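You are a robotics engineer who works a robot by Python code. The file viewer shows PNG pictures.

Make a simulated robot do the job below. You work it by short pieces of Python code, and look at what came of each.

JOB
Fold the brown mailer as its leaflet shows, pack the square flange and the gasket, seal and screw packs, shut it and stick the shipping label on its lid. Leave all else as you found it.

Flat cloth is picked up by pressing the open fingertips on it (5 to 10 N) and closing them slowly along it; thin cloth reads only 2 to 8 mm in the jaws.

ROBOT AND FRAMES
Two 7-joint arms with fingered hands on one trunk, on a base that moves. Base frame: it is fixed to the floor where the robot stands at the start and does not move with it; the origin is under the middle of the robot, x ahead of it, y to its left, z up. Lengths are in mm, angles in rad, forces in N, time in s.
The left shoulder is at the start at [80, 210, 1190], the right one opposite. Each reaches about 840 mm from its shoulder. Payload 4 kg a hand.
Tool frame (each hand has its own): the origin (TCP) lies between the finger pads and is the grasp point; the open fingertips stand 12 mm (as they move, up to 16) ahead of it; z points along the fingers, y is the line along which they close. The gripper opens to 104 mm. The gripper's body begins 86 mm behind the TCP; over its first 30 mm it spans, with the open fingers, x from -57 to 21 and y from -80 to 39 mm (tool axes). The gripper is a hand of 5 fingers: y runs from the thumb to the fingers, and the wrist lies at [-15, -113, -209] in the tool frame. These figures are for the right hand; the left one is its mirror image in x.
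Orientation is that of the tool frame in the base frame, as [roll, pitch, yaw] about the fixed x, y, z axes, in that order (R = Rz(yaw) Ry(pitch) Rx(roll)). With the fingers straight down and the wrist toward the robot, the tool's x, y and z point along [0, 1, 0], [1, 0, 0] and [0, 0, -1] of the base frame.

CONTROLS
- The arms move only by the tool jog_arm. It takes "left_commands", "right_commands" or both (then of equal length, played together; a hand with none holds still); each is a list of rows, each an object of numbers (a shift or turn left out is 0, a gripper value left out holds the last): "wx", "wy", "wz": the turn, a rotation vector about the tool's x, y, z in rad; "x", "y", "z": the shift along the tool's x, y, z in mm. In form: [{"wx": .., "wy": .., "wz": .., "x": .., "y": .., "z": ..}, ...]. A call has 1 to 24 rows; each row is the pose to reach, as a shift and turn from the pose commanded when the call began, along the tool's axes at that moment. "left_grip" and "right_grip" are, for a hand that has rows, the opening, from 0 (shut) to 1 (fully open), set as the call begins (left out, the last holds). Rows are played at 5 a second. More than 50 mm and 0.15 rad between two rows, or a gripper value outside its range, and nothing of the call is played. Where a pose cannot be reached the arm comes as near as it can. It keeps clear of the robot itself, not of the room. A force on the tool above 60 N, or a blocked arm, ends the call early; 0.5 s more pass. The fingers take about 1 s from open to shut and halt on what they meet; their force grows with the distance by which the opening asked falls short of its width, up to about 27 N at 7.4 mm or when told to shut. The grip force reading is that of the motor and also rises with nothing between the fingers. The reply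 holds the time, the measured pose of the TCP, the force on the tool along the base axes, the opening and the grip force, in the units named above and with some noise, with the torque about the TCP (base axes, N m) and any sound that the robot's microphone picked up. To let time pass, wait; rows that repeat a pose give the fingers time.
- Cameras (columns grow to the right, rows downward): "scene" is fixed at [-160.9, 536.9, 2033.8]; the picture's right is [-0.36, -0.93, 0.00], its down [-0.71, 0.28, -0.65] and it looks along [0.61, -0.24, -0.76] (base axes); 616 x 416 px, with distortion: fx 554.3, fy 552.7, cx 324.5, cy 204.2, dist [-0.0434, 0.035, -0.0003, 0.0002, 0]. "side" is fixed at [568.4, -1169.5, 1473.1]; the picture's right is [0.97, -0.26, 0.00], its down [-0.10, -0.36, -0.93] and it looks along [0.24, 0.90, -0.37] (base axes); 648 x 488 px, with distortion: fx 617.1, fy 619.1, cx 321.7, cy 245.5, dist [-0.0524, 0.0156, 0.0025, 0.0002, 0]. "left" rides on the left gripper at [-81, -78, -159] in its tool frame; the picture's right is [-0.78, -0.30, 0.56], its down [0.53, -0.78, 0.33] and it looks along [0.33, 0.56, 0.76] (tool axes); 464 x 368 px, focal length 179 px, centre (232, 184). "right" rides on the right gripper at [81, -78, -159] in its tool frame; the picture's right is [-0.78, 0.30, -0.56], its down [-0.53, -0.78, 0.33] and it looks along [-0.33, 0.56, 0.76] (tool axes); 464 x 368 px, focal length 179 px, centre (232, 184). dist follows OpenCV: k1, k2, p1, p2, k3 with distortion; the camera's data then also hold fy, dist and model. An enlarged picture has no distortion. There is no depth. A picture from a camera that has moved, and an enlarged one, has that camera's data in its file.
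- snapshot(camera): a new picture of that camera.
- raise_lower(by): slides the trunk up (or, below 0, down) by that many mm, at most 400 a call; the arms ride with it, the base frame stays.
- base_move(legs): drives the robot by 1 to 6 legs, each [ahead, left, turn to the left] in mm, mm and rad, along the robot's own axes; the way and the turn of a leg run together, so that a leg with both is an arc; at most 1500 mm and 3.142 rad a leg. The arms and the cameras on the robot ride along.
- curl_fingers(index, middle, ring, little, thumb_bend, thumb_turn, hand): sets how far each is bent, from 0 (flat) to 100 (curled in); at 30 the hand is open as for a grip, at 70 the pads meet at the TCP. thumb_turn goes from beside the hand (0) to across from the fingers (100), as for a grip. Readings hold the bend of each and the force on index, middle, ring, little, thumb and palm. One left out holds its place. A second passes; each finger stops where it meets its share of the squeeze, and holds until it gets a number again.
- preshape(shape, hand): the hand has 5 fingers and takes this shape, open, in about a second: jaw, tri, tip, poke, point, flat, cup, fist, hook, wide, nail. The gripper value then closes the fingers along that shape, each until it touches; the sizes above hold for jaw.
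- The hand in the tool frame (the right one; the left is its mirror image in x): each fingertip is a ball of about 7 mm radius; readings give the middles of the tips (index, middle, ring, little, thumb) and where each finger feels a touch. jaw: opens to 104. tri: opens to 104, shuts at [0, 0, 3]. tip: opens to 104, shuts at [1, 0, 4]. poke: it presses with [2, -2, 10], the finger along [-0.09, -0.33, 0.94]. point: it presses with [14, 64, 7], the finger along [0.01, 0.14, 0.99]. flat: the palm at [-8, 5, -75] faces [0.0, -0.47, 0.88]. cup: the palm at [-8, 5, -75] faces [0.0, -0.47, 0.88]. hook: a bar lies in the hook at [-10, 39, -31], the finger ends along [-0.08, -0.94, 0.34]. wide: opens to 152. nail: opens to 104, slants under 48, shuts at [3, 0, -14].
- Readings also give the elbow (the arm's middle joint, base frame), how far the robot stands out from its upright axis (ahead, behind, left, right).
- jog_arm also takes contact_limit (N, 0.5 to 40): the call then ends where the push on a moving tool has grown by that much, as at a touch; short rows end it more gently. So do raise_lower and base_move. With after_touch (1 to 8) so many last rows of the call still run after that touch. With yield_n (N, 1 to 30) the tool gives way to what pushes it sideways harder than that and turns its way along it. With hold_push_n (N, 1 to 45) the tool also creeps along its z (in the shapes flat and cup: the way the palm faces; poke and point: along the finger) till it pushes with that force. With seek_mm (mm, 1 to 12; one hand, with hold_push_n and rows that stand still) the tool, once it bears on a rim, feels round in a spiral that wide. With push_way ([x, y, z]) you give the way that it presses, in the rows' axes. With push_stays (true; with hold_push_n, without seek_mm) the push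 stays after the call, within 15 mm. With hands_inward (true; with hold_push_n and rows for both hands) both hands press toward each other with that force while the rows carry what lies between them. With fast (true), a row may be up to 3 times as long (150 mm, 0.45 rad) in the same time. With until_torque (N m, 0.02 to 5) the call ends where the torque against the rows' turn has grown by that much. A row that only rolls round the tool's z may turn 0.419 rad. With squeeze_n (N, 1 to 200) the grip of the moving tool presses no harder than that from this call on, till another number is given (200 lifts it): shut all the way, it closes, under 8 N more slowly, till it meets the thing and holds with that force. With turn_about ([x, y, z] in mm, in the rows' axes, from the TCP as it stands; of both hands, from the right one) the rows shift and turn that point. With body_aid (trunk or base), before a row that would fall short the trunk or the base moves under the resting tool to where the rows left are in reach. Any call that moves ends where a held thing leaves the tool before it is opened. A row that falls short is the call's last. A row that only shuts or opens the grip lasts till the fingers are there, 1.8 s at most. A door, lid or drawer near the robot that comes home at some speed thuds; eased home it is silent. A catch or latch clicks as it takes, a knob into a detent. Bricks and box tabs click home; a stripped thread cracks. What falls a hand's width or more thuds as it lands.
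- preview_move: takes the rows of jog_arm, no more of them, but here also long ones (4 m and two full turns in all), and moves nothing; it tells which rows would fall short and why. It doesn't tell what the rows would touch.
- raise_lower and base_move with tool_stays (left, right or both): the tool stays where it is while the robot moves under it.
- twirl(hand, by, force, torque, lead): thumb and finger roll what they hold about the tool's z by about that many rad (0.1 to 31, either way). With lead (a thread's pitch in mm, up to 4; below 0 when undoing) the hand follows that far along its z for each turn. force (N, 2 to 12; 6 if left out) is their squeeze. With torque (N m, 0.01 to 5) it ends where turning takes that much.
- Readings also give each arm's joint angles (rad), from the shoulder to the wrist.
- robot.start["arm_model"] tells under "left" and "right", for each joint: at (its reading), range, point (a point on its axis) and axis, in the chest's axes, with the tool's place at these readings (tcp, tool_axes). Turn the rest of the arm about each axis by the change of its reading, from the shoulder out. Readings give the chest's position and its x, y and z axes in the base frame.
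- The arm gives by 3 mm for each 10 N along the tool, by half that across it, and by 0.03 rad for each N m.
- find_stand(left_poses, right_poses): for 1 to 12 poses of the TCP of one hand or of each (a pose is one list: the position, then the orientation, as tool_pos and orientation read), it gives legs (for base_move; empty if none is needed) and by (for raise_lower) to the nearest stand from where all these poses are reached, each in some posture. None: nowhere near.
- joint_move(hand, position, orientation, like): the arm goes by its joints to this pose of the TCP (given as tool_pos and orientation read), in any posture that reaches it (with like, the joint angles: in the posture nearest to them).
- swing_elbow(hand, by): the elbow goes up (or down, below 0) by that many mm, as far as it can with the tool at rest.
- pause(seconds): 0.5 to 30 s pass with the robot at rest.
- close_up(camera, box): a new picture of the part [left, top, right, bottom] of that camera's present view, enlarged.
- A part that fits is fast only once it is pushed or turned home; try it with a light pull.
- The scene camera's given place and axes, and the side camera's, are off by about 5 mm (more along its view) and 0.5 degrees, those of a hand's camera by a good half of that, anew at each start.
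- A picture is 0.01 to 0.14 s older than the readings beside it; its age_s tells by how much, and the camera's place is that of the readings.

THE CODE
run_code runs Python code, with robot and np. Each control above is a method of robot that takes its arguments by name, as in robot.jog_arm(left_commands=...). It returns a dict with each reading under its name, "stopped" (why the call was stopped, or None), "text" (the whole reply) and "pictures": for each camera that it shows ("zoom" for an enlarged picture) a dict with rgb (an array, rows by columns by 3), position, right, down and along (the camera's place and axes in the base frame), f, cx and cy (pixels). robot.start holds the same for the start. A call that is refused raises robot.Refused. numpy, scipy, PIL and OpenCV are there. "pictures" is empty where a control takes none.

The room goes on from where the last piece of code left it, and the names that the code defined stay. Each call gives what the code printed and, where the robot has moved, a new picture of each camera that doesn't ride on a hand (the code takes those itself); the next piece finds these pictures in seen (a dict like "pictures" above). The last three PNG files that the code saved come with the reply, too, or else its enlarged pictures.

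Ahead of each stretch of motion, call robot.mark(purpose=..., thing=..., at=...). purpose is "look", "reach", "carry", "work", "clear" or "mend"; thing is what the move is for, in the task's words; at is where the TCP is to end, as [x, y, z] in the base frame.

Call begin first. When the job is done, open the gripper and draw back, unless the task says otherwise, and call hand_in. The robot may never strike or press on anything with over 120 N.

Request:
begin()

```text
The code runs in /workdir/runs/start0.
time_s: 0.0
left_tool_pos: [375.8, 255.9, 949.8]
left_orientation: [-3.141, -0.001, 1.572]
left_force: [-0.7, 0.0, 0.4]
left_torque: [-0.01, 0.02, -0.01]
left_grip_width: 103.7
left_grip_force: 0.0
left_shape: jaw
left_bend: [30.0, 30.0, 30.0, 30.0, 30.0, 97.0]
left_finger forces: [0.1, 0.0, 0.0, 0.0, 0.0, 0.0]
left_fingertips: [[-5.7, 58.9, 2.3], [11.0, 59.1, 4.5], [28.2, 60.7, -0.1], [42.6, 58.2, -18.6], [-0.5, -59.5, 2.2]]
left_joint angles: [0.091, 0.237, 0.248, 2.361, 0.164, -1.972, -0.237]
left_elbow: [133.4, 206.6, 897.4]
right_tool_pos: [488.2, -160.3, 990.8]
right_orientation: [-3.139, 0.001, 1.571]
right_force: [-0.4, -0.1, 0.9]
right_torque: [0.0, 0.0, 0.06]
right_grip_width: 103.5
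right_grip_force: 0.0
right_shape: jaw
right_bend: [30.0, 30.0, 30.0, 30.0, 30.0, 97.0]
right_finger forces: [0.0, 0.1, 0.1, 0.1, 0.0, 0.0]
right_fingertips: [[6.0, 57.9, 2.8], [-10.9, 59.4, 3.4], [-27.5, 58.8, -0.2], [-43.5, 56.7, -19.4], [0.2, -59.3, 1.8]]
right_joint angles: [-0.194, 0.62, 0.091, 1.984, -0.124, -1.953, 0.019]
right_elbow: [234.0, -178.5, 933.6]
trunk travel left (down, up): [-565.0, 275.0]
robot x, y, heading: [-0.5, 3.0, 0.001]
stands out: [564.0, 270.0, 318.0, 286.0]
chest position: [3.2, 1.7, 1190.7]
chest axes: [[1.0, 0.0, -0.0021], [0.0, 1.0, -0.0003], [0.0021, 0.0003, 1.0]]
at 0 s; pictures: scene, side
```

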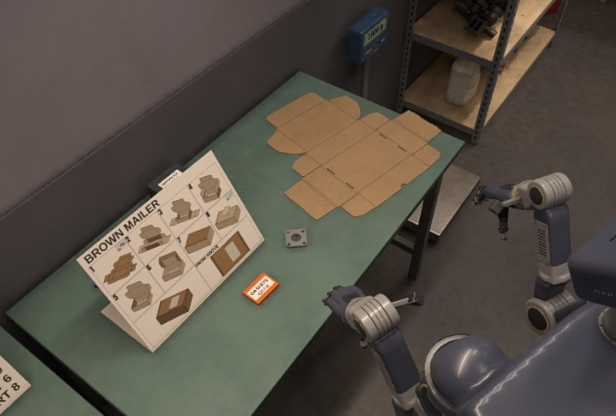

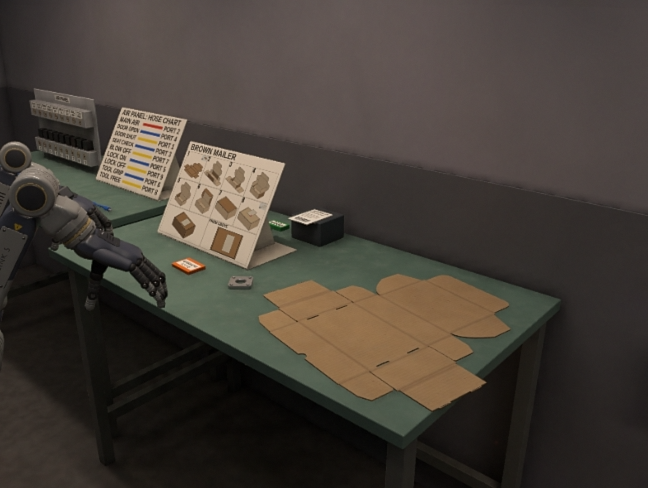

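```python
from PIL import Image
import cv2, os
print(robot.start.keys())
print(robot.start["arm_model"])
def sv(p,name):
    Image.fromarray(np.asarray(p['rgb']).astype(np.uint8)).save(name)
r=robot.close_up(camera="scene",box=[70,140,280,360]); sv(r['pictures']['zoom'],'a.png'); print({k:v for k,v in r['pictures']['zoom'].items() if k!='rgb'}, r['pictures']['zoom']['rgb'].shape)
r=robot.close_up(camera="side",box=[150,130,300,280]); sv(r['pictures']['zoom'],'b.png')
r=robot.close_up(camera="side",box=[160,190,360,310]); sv(r['pictures']['zoom'],'c.png')
```

```text
dict_keys(['stopped', 'text', 'time_s', 'left_tool_pos', 'left_orientation', 'left_force', 'left_torque', 'left_grip_width', 'left_grip_force', 'left_shape', 'left_bend', 'left_finger forces', 'left_fingertips', 'left_joint angles', 'left_elbow', 'right_tool_pos', 'right_orientation', 'right_force', 'right_torque', 'right_grip_width', 'right_grip_force', 'right_shape', 'right_bend', 'right_finger forces', 'right_fingertips', 'right_joint angles', 'right_elbow', 'trunk travel left (down, up)', 'robot x, y, heading', 'stands out', 'chest position', 'chest axes', 'pictures', 'arm_model'])
{'left': {'at': [0.09146, 0.23754, 0.24749, 2.36073, 0.16389, -1.9724, -0.23806], 'range': [[-1.8675, 1.8675], [-1.15192, 2.16421], [-2.56563, 2.56563], [0.03491, 2.56563], [-2.86234, 2.86234], [-2.00713, 2.00713], [-3.00197, 3.00197]], 'point': [[77.4, 209.7, 70.3], [77.5, 209.7, 0.3], [98.8, 211.6, -87.1], [130.1, 209.6, -295.7], [159.5, 225.4, -203.5], [256.7, 269.7, -29.7], [299.0, 269.7, -85.5]], 'axis': [[-0.0021, -0.0003, 1.0], [0.0913, -0.9958, -0.0001], [-0.2364, -0.0217, 0.9714], [0.3255, -0.9437, 0.0581], [-0.4765, -0.2168, -0.852], [0.1879, -0.9718, 0.1422], [-0.6043, -0.0003, 0.7968]], 'slides': [False, False, False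, False, False, False, False], 'tcp': [370.9, 254.7, -238.6], 'tool_axes': [[-0.0001, 1.0, 0.0003], [1.0, 0.0001, 0.0031], [0.0031, 0.0003, -1.0]]}, 'right': {'at': [-0.19408, 0.62029, 0.08988, 1.98374, -0.12322, -1.95337, 0.01885], 'range': [[-1.8675, 1.8675], [-1.15192, 2.16421], [-2.56563, 2.56563], [0.03491, 2.56563], [-2.86234, 2.86234], [-2.00713, 2.00713], [-3.00197, 3.00197]], 'point': [[77.4, -210.3, 70.2], [77.5, -210.3, 0.2], [129.0, -200.2, -72.9], [232.9, -178.0, -255.1], [265.2, -178.9, -162.6], [370.0, -175.4, 12.4], [412.3, -175.4, -43.3]], 'axis': [[0.0021, 0.0003, -1.0], [0.1928, -0.9812, 0.0001], [0.5721, 0.1123, -0.8124], [0.1204, -0.9914, -0.0522], [0.5135, 0.0172, 0.8579], [0.0151, -0.9998, 0.011], [0.6042, 0.0004, -0.7968]], 'slides': [False, False, False, False, False, False, False], 'tcp': [484.1, -160.3, -196.4], 'tool_axes': [[0.0, 1.0, 0.0005], [1.0, 0.0, 0.003], [0.003, 0.0005, -1.0]]}}
{'position': array([-160.9,  536.9, 2033.8]), 'right': array([-0.3646, -0.9312,  0.    ]), 'down': array([-0.7058,  0.2764, -0.6523]), 'along': array([ 0.6074, -0.2378, -0.758 ]), 'f': 1038.0, 'cx': 590.4, 'cy': 121.3, 'age_s': 0.078} (417, 616, 3)
at 0 s; pictures: a.png, b.png, c.png
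```

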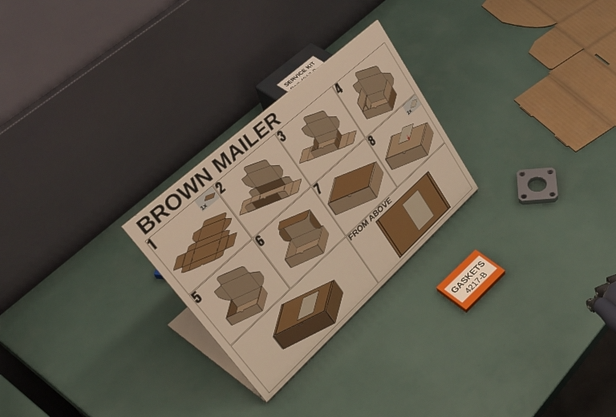

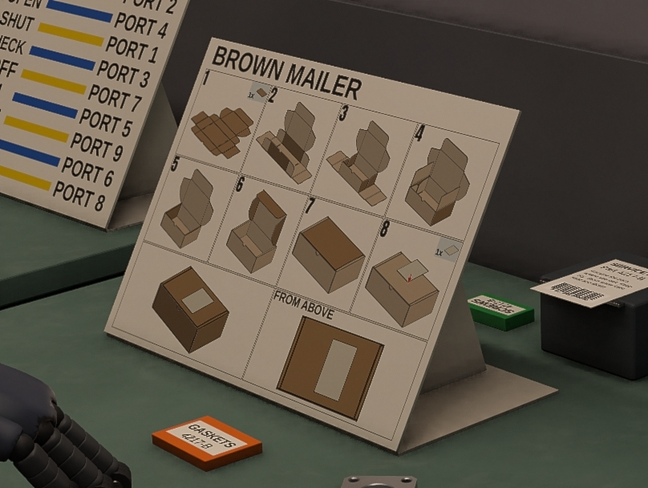

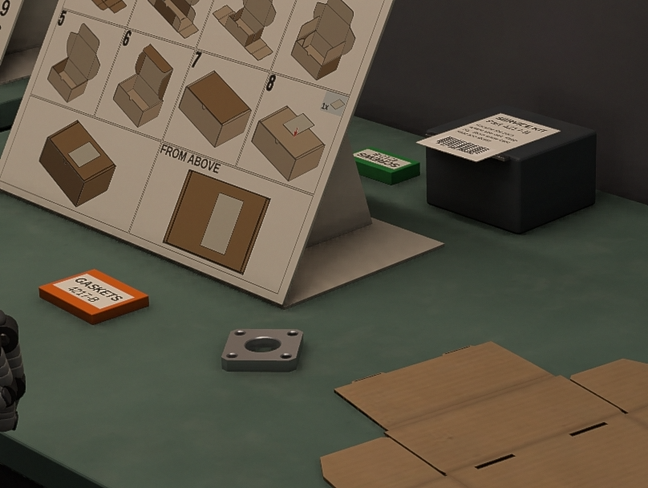

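```python
def cu(cam,box,name=None,scale=1):
    r=robot.close_up(camera=cam,box=box); p=r['pictures']['zoom']
    if name:
        im=Image.fromarray(np.asarray(p['rgb']).astype(np.uint8))
        if scale!=1: im=im.resize((int(im.width*scale),int(im.height*scale)),Image.LANCZOS)
        im.save(name)
    return p
p=cu("side",[178,145,242,193],'a.png',1.8)
p=cu("side",[220,152,284,200],'b.png',1.8)
p=cu("side",[170,175,234,223],'c.png',1.8)
```

```text
at 0 s; pictures: a.png, b.png, c.png
```

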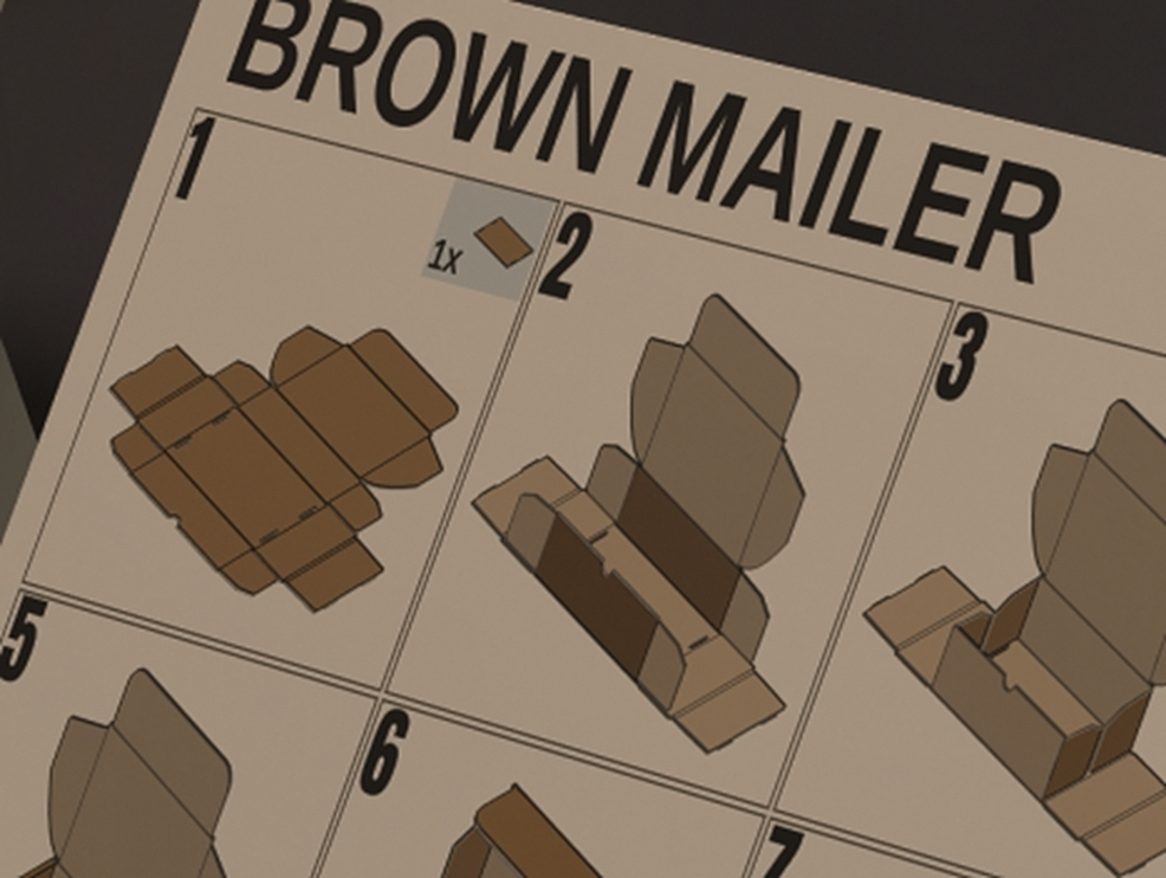

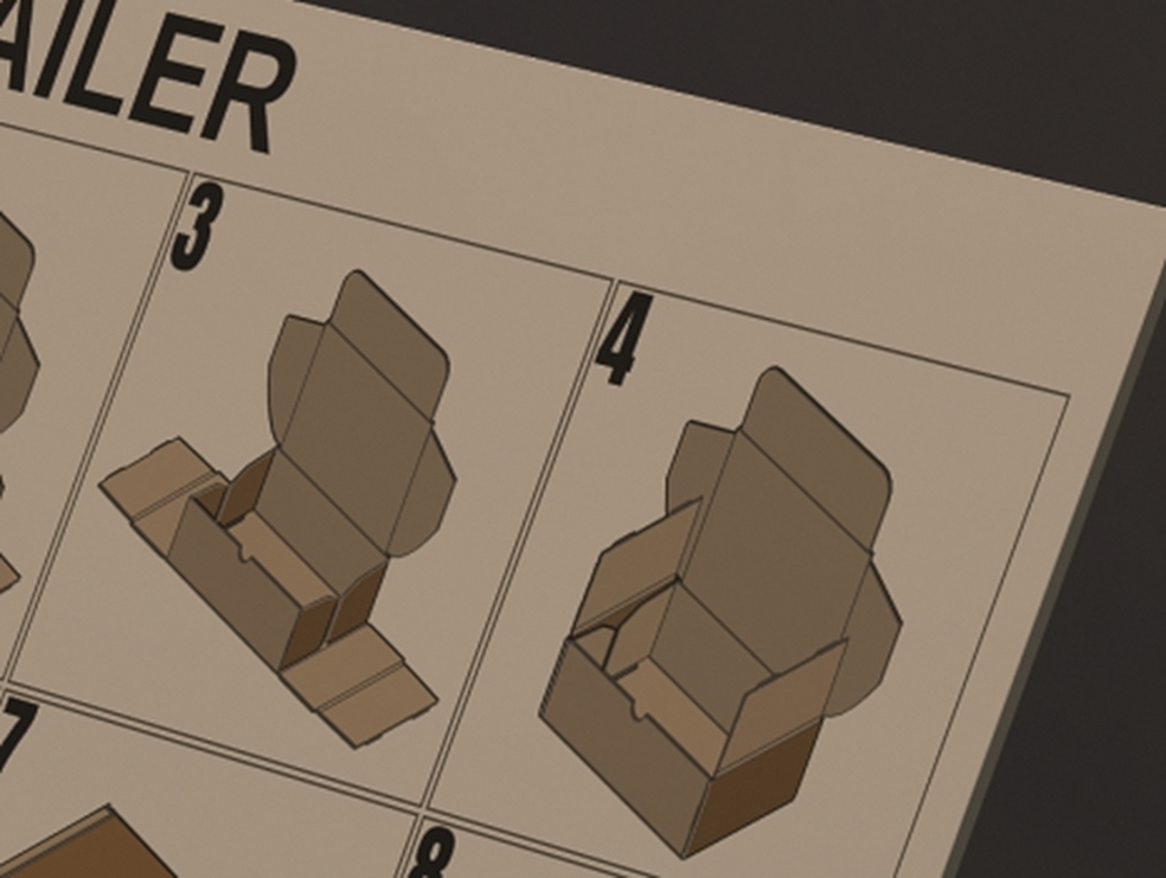

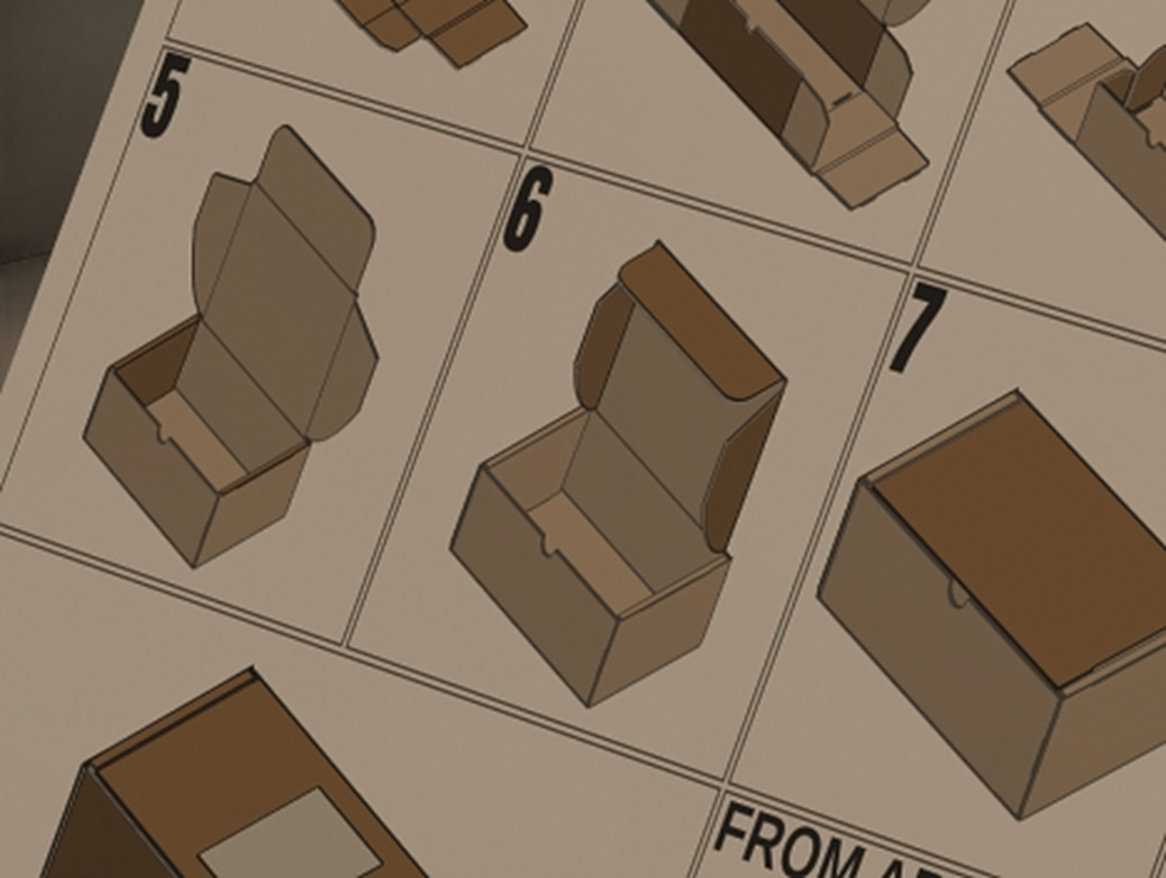

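```python
p=cu("scene",[90,210,180,290],'a.png',2)
p=cu("scene",[150,165,240,235],'b.png',2)
p=cu("scene",[150,200,260,290],'c.png',2)
```

```text
at 0 s; pictures: a.png, b.png, c.png
```

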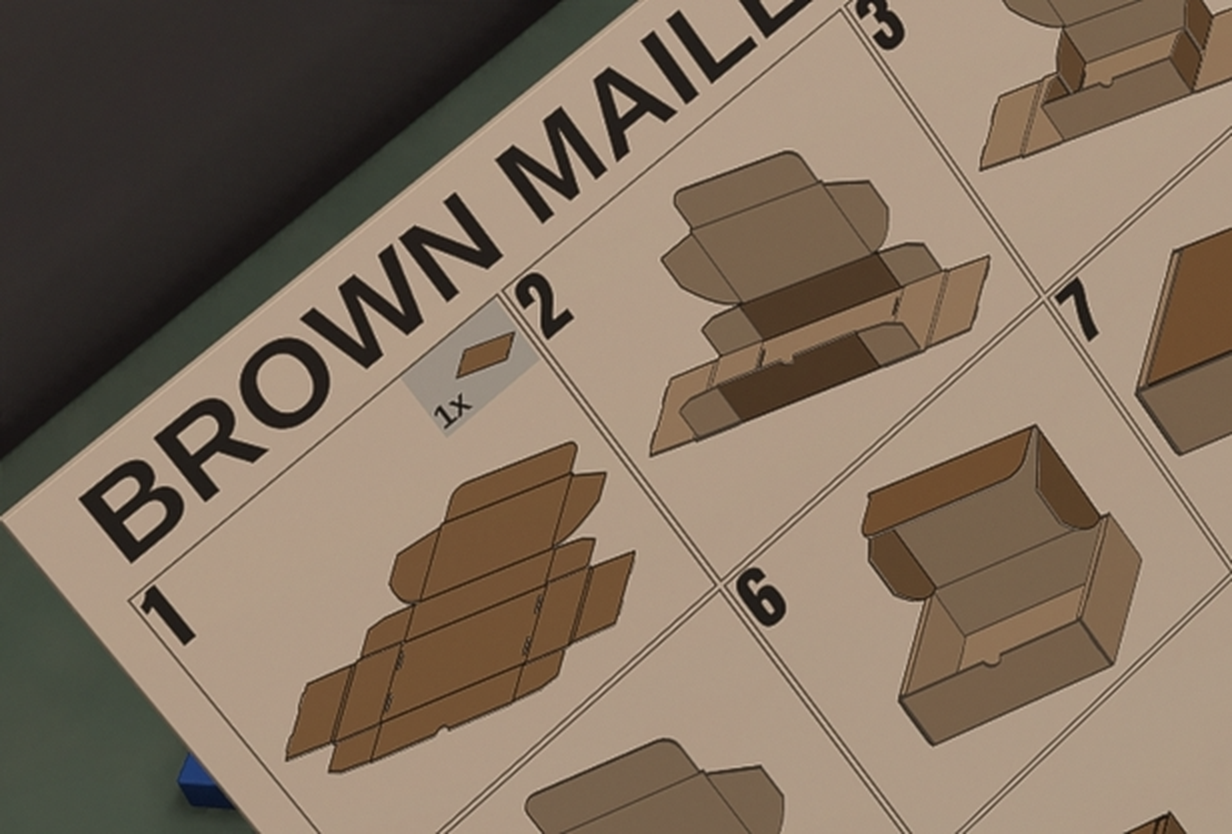

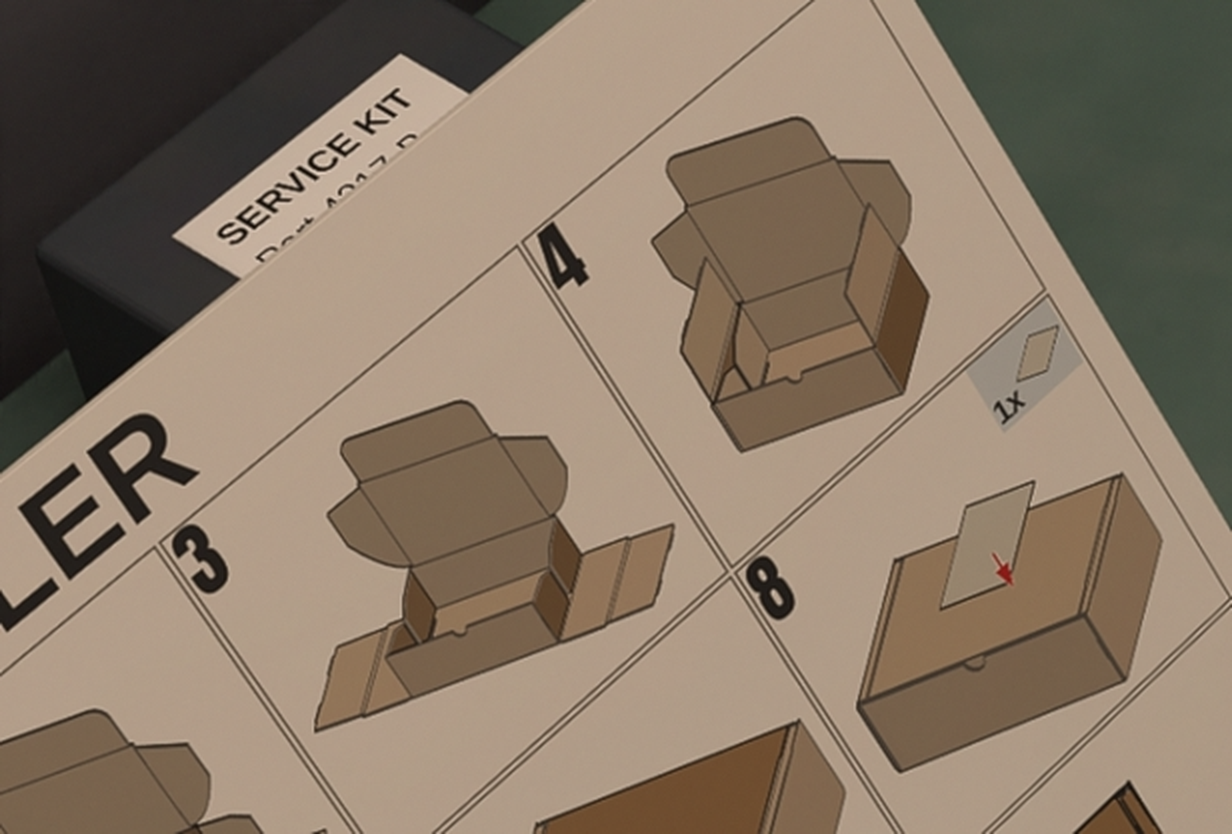

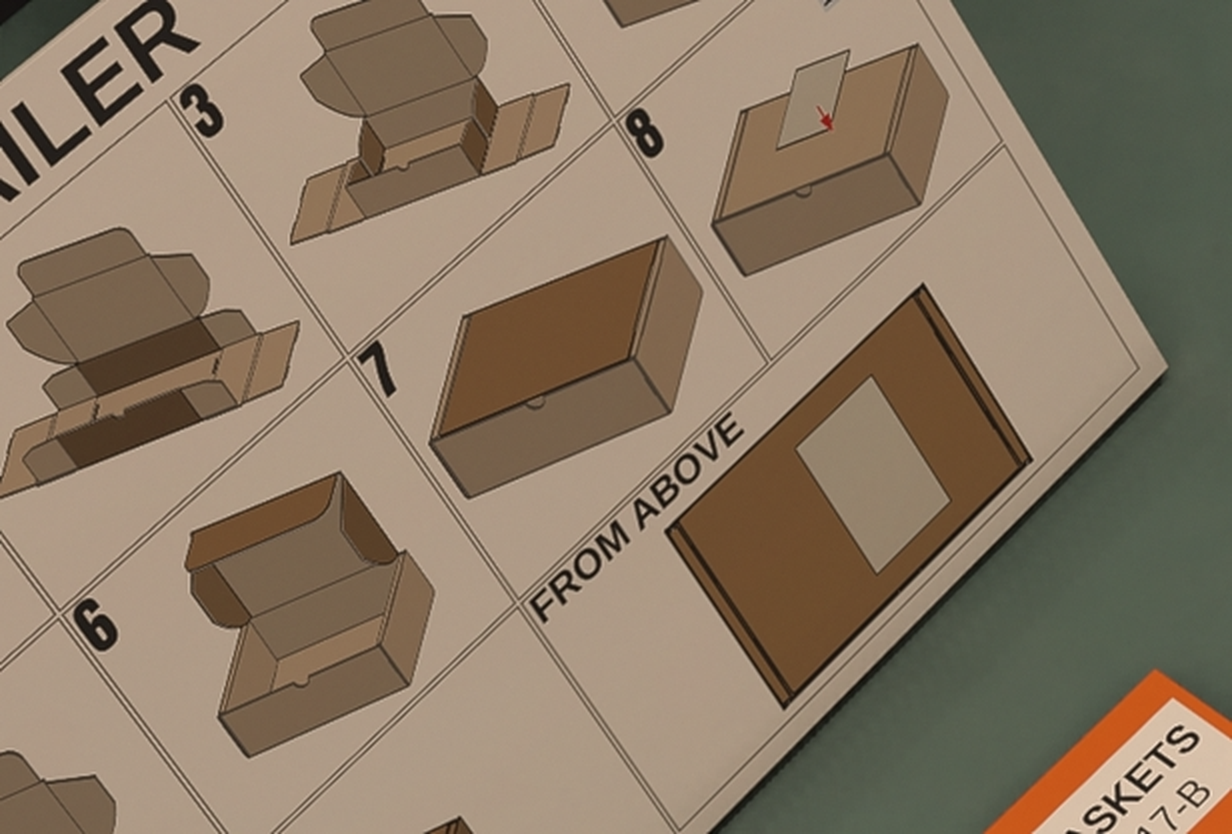

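```python
Z={}
Z['s1']=cu("scene",[255,80,455,225],'a.png',2)
Z['d1']=cu("side",[250,260,520,420],'b.png',2)
for k in Z: print({kk:v for kk,v in Z[k].items() if kk!='rgb'},Z[k]['rgb'].shape)
print({k:{kk:v for kk,v in p.items() if kk!='rgb'} for k,p in robot.start['pictures'].items()})
Z['l0']=robot.snapshot(camera='left')['pictures']['left']
Z['r0']=robot.snapshot(camera='right')['pictures']['right']
Image.fromarray(np.hstack([Z['l0']['rgb'],Z['r0']['rgb']]).astype(np.uint8)).resize((1392,552),Image.LANCZOS).save('c.png')
```

```text
{'position': array([-160.9,  536.9, 2033.8]), 'right': array([-0.3646, -0.9312,  0.    ]), 'down': array([-0.7058,  0.2764, -0.6523]), 'along': array([ 0.6074, -0.2378, -0.758 ]), 'f': 1583.6, 'cx': 220.3, 'cy': 357.2, 'age_s': 0.078} (417, 616, 3)
{'position': array([  568.4, -1169.5,  1473.1]), 'right': array([ 0.9652, -0.2615,  0.    ]), 'down': array([-0.0975, -0.3598, -0.9279]), 'along': array([ 0.2427,  0.8956, -0.3727]), 'f': 1471.5, 'cx': 171.6, 'cy': 17.9, 'age_s': 0.069} (488, 648, 3)
{'scene': {'position': array([-160.9,  536.9, 2033.8]), 'right': array([-0.3646, -0.9312,  0.    ]), 'down': array([-0.7058,  0.2764, -0.6523]), 'along': array([ 0.6074, -0.2378, -0.758 ]), 'f': 554.3, 'cx': 324.5, 'cy': 204.2, 'fy': 552.7, 'dist': array([-0.0434,  0.035 , -0.0003,  0.0002,  0.    ]), 'model': 'radial', 'age_s': 0.078}, 'right': {'position': array([ 410.3,  -79.1, 1151.2]), 'right': array([ 0.2978, -0.7752,  0.5572]), 'down': array([-0.7769, -0.536 , -0.3305]), 'along': array([ 0.5548, -0.3344, -0.7618]), 'f': 179.1, 'cx': 232.0, 'cy': 184.0, 'age_s': 0.046}, 'left': {'position': array([ 298.1,  175.3, 1110.1]), 'right': array([-0.2965, -0.7762, -0.5565]), 'down': array([-0.7767,  0.535 , -0.3325]), 'along': array([ 0.5558,  0.3336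, -0.7615]), 'f': 179.1, 'cx': 232.0, 'cy': 184.0, 'age_s': 0.026}, 'side': {'position': array([  568.4, -1169.5,  1473.1]), 'right': array([ 0.9652, -0.2615,  0.    ]), 'down': array([-0.0975, -0.3598, -0.9279]), 'along': array([ 0.2427,  0.8956, -0.3727]), 'f': 617.1, 'cx': 321.7, 'cy': 245.5, 'fy': 619.1, 'dist': array([-0.0524,  0.0156,  0.0025,  0.0002,  0.    ]), 'model': 'radial', 'age_s': 0.069}}
at 0 s; pictures: a.png, b.png, c.png
```

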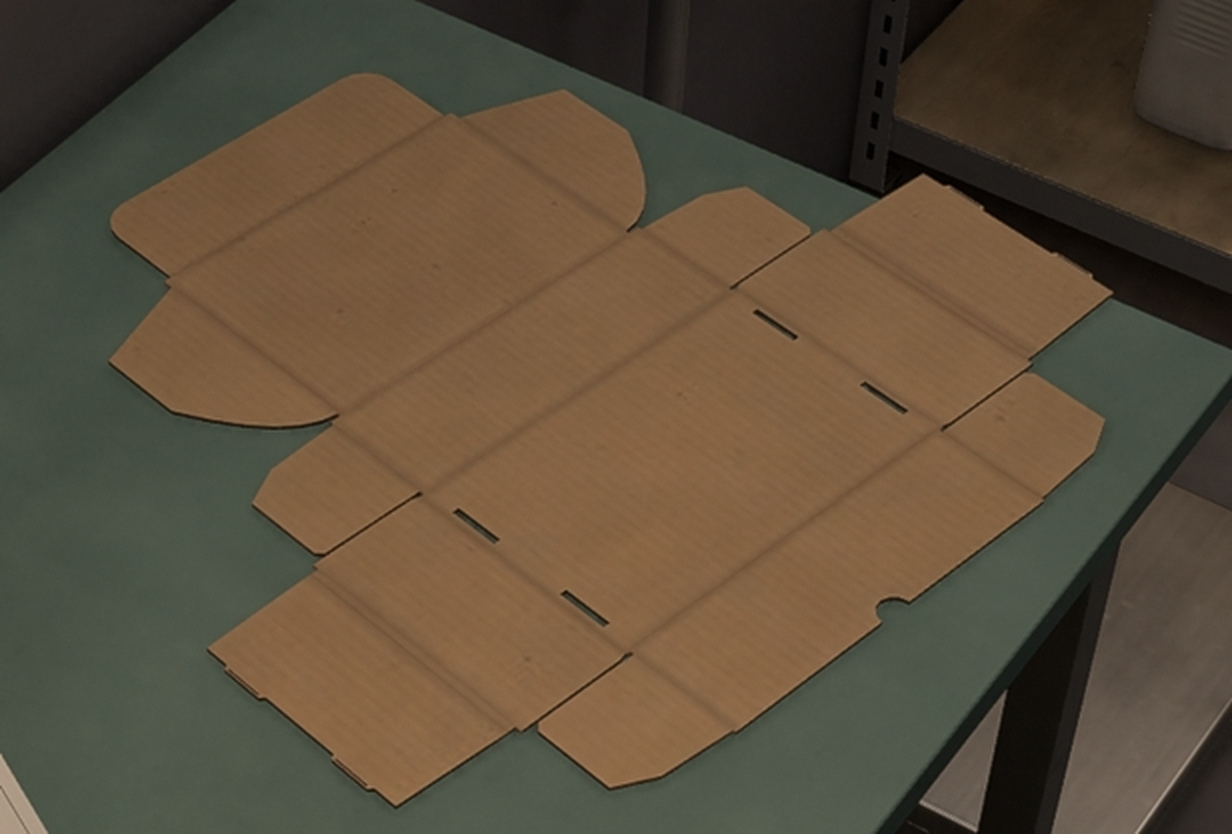

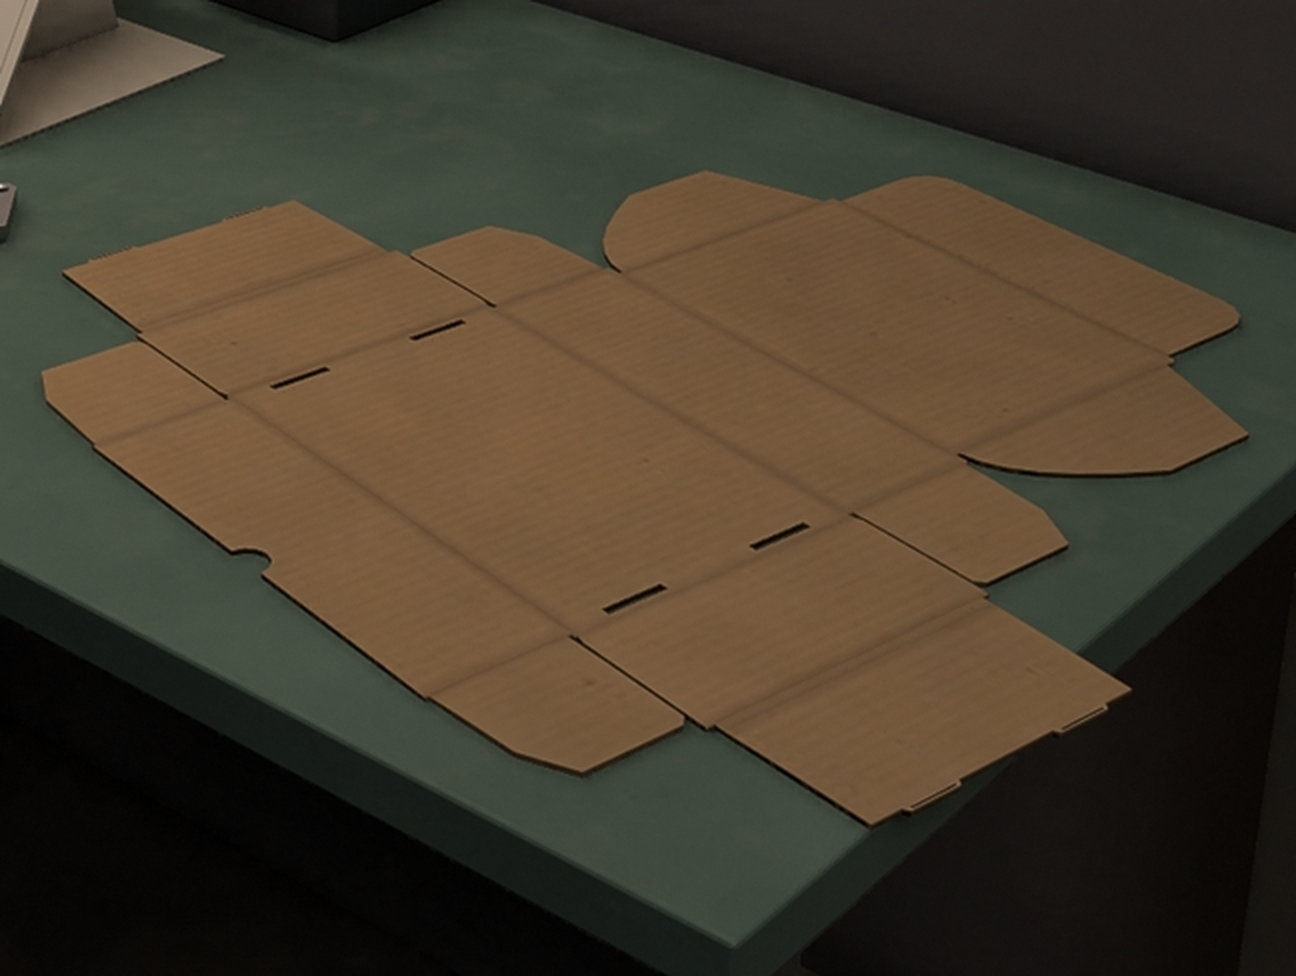

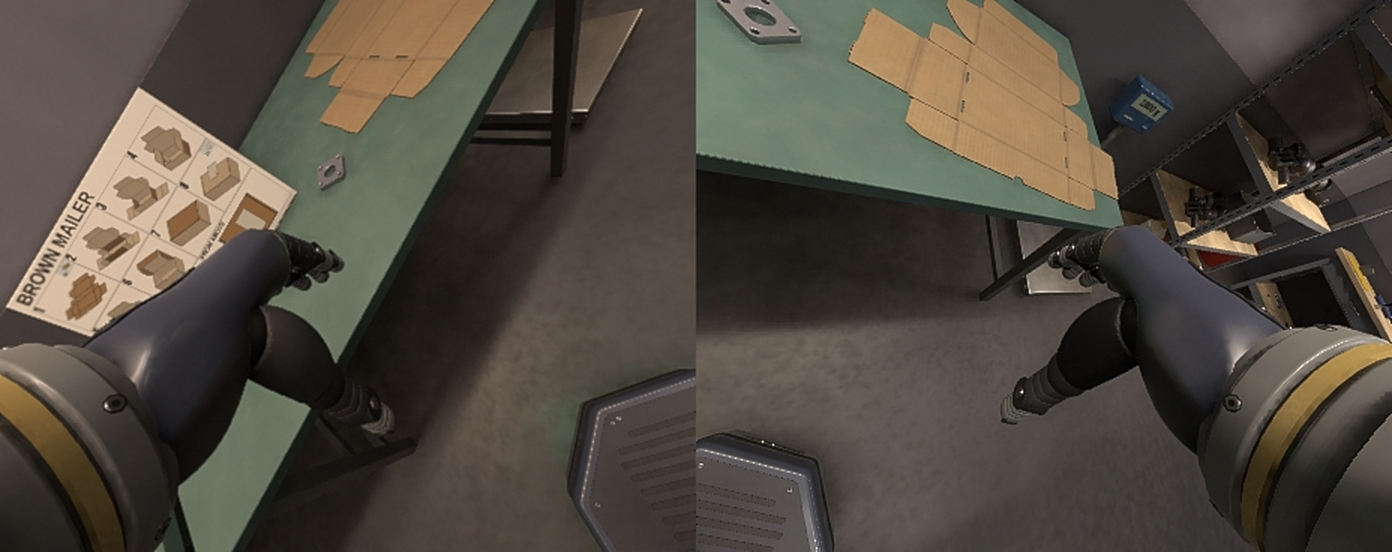

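```python
from scipy.spatial.transform import Rotation as Rot
from scipy.optimize import least_squares
np.set_printoptions(precision=1,suppress=True,linewidth=160)
def ray(p,u,v):
    if 'dist' in p and p['dist'] is not None and np.any(p['dist']):
        K=np.array([[p['f'],0,p['cx']],[0,p.get('fy',p['f']),p['cy']],[0,0,1]])
        x,y=cv2.undistortPoints(np.array([[[u,v]]],float),K,np.array(p['dist']))[0,0]
    else:
        x=(u-p['cx'])/p['f']; y=(v-p['cy'])/p.get('fy',p['f'])
    d=np.array(p['along'])+x*np.array(p['right'])+y*np.array(p['down'])
    return np.array(p['position'],float),d/np.linalg.norm(d)
def proj(p,P):
    P=np.atleast_2d(P).astype(float)-np.array(p['position'])
    x=P@np.array(p['right']); y=P@np.array(p['down']); z=P@np.array(p['along'])
    x=x/z;y=y/z
    if 'dist' in p and p['dist'] is not None:
        k1,k2,p1,p2,k3=p['dist']; r2=x*x+y*y; k=1+k1*r2+k2*r2**2+k3*r2**3
        x,y=x*k+2*p1*x*y+p2*(r2+2*x*x), y*k+p1*(r2+2*y*y)+2*p2*x*y
    return np.stack([p['f']*x+p['cx'],p.get('fy',p['f'])*y+p['cy']],-1)
def tri(*obs):
    A=np.zeros((3,3));b=np.zeros(3);rs=[]
    for p,u,v in obs:
        o,d=ray(p,u,v);M=np.eye(3)-np.outer(d,d);A+=M;b+=M@o;rs.append((o,M))
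    X=np.linalg.solve(A,b)
    return X,[round(float(np.linalg.norm(M@(X-o))),1) for o,M in rs]
def onz(p,u,v,z):
    o,d=ray(p,u,v);return o+d*(z-o[2])/d[2]
pairs={'FL':((631,654),(228,398)),'FR':((943,429),(572,637)),'BL':((421,493),(495,305)),'BR':((732,288),(851,514)),
'Ltip_f':((397,806),(63,273)),'Ltip_b':((208,650),(294,201)),'Rtip_f':((1112,293),(871,825)),'Rtip_b':((923,175),(1131,688)),
'wingL':((109,361),(707,171)),'wingR':((564,90),(1248,434)),'lidL':((339,415),(622,272)),'lidR':((628,231),(959,455))}
for k,(a,b) in pairs.items():
    print(k,tri((Z['s1'],a[0]/2,a[1]/2),(Z['d1'],b[0]/2,b[1]/2)))
```

```text
FL (array([838.5,  38.1, 790.4]), [0.4, 0.4])
FR (array([ 930.8, -193.8,  788.9]), [0.0, 0.0])
BL (array([991. ,  97.8, 789.7]), [0.8, 0.8])
BR (array([1082.7, -133.6,  788.2]), [0.3, 0.3])
Ltip_f (array([786.3, 189.7, 790.8]), [0.0, 0.0])
Ltip_b (array([923.2, 244.5, 789.9]), [0.7, 0.7])
Rtip_f (array([ 998.2, -339.6,  787.3]), [0.2, 0.2])
Rtip_b (array([1135.8, -285.8,  787.1]), [1.0, 1.0])
wingL (array([1157. ,  225.7,  788.2]), [0.8, 0.8])
wingR (array([1292. , -114.6,  786.6]), [1.1, 1.1])
lidL (array([1066.8,  118.2,  788.5]), [0.9, 0.9])
lidR (array([1152.8,  -97.6,  787.3]), [0.5, 0.5])
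at 0 s; pictures: none, as the robot has not moved
```

```python
def ortho(p,O,ang,xr,yr,z,s=2.0):
    # picture: up = +x (box), left = +y (box)
    ex=np.array([np.cos(ang),np.sin(ang),0]);ey=np.array([-np.sin(ang),np.cos(ang),0])
    xs=np.arange(xr[1],xr[0],-1/s);ys=np.arange(yr[1],yr[0],-1/s)
    Y,X=np.meshgrid(ys,xs)
    P=np.array([O[0],O[1],z])+X[...,None]*ex+Y[...,None]*ey
    uv=proj(p,P.reshape(-1,3)).reshape(X.shape+(2,)).astype(np.float32)
    return cv2.remap(np.asarray(p['rgb']).astype(np.uint8),uv[...,0]-0.0,uv[...,1]-0.0,cv2.INTER_CUBIC)
def grid(im,xr,yr,s,step=50):
    im=im.copy()
    for x in range(int(np.ceil(xr[0]/step))*step,int(xr[1])+1,step):
        v=int((xr[1]-x)*s); ov=im.copy(); cv2.line(ov,(0,v),(im.shape[1],v),(0,255,255),1); im=cv2.addWeighted(ov,.35,im,.65,0); cv2.putText(im,str(x),(2,v-2),0,.45,(255,255,0),1)
    for y in range(int(np.ceil(yr[0]/step))*step,int(yr[1])+1,step):
        u=int((yr[1]-y)*s); ov=im.copy(); cv2.line(ov,(u,0),(u,im.shape[0]),(0,255,255),1); im=cv2.addWeighted(ov,.35,im,.65,0); cv2.putText(im,str(y),(u+2,12),0,.45,(255,255,0),1)
    return im
O0=np.array([960.75,-47.9,789]);A0=np.radians(21.65)
xr=(-200,400);yr=(-320,320)
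Image.fromarray(grid(ortho(Z['s1'],O0,A0,xr,yr,789),xr,yr,2)).save('a.png')
Image.fromarray(grid(ortho(Z['d1'],O0,A0,xr,yr,789),xr,yr,2)).save('b.png')
xr=(-500,600);yr=(-400,1300)
Image.fromarray(grid(ortho(robot.start['pictures']['scene'],O0,A0,xr,yr,787,0.8),xr,yr,0.8,100)).save('c.png')
```

```text
at 0 s; pictures: a.png, b.png, c.png
```

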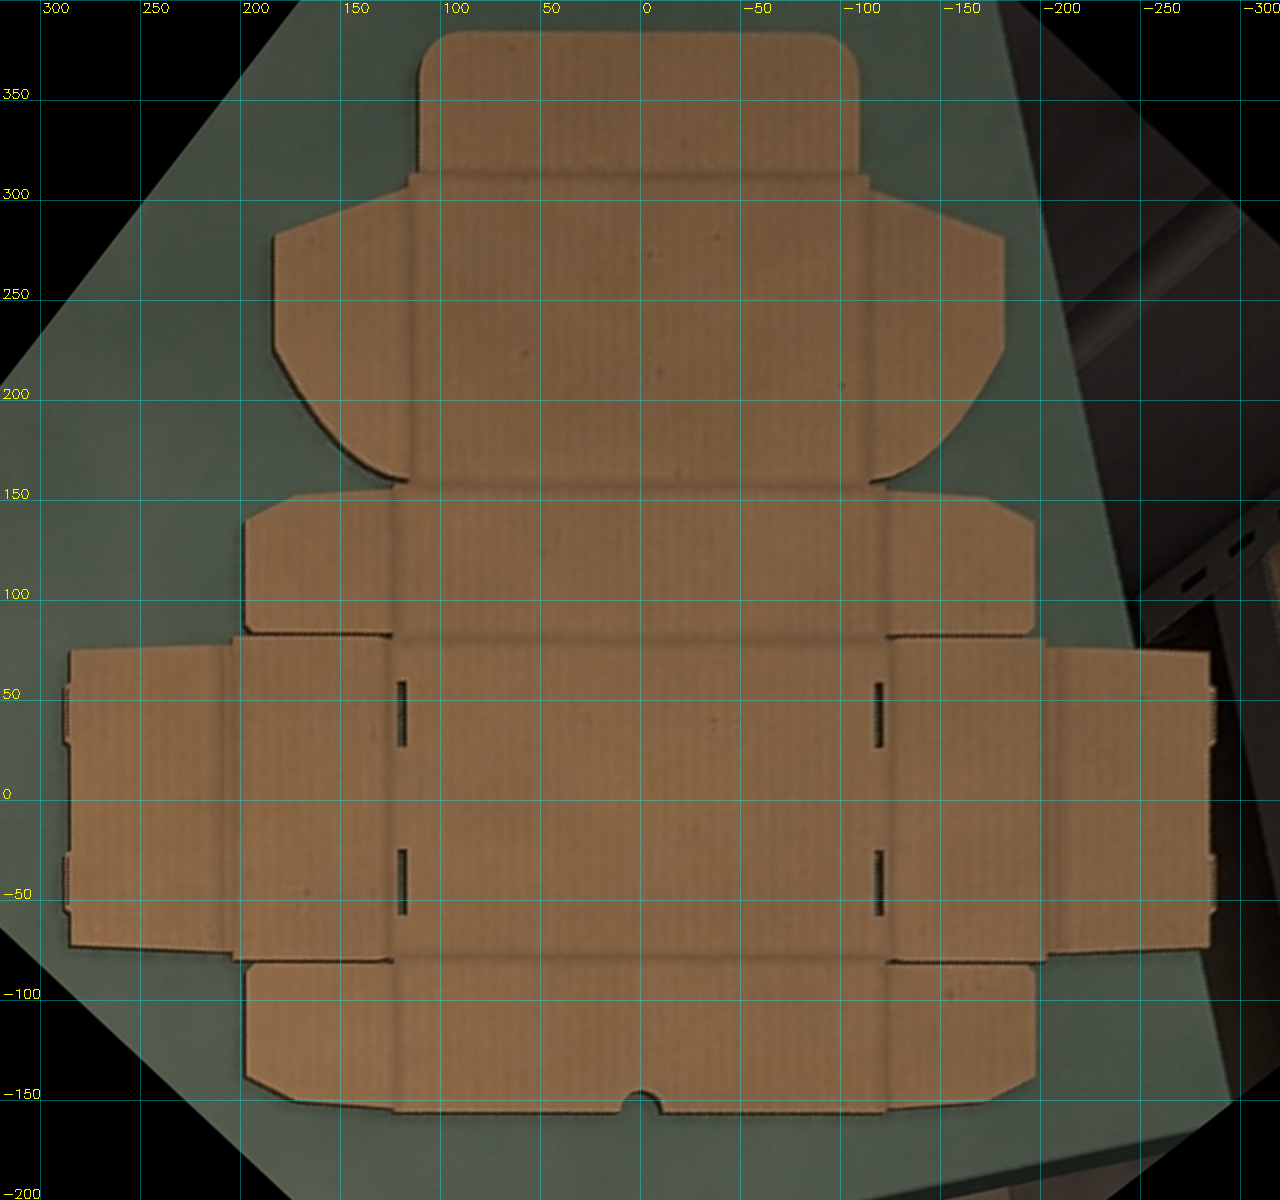

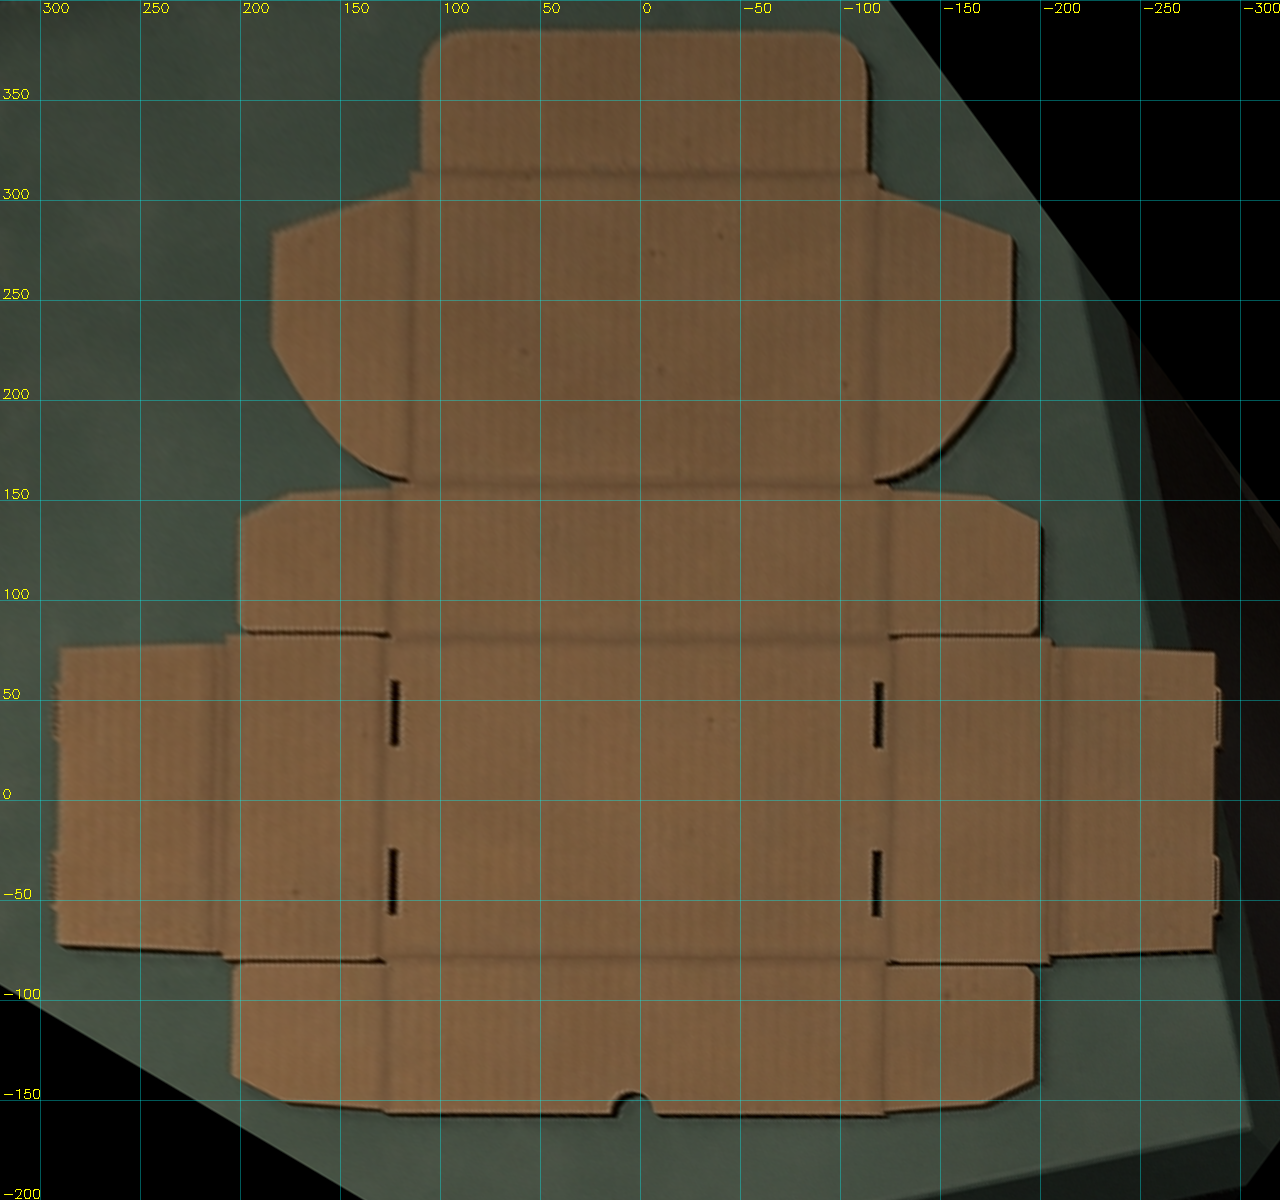

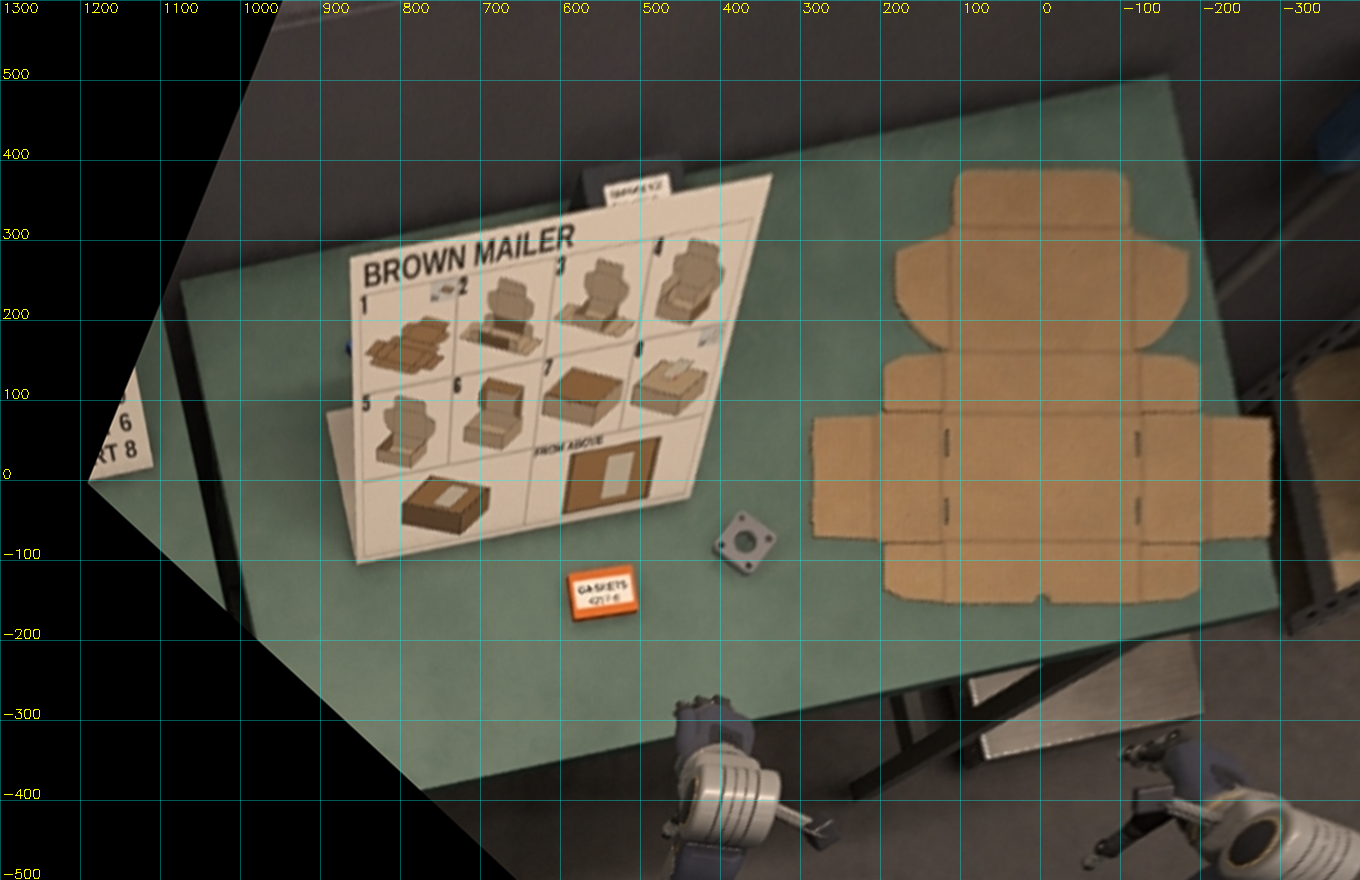

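```python
Z['h1']=cu("side",[0,150,200,330],'a.png',1.8)
Z['h2']=cu("side",[260,195,360,260],'b.png',1.8)
Z['h3']=cu("scene",[440,150,600,270],'c.png',1.8)
```

```text
at 0 s; pictures: a.png, b.png, c.png
```

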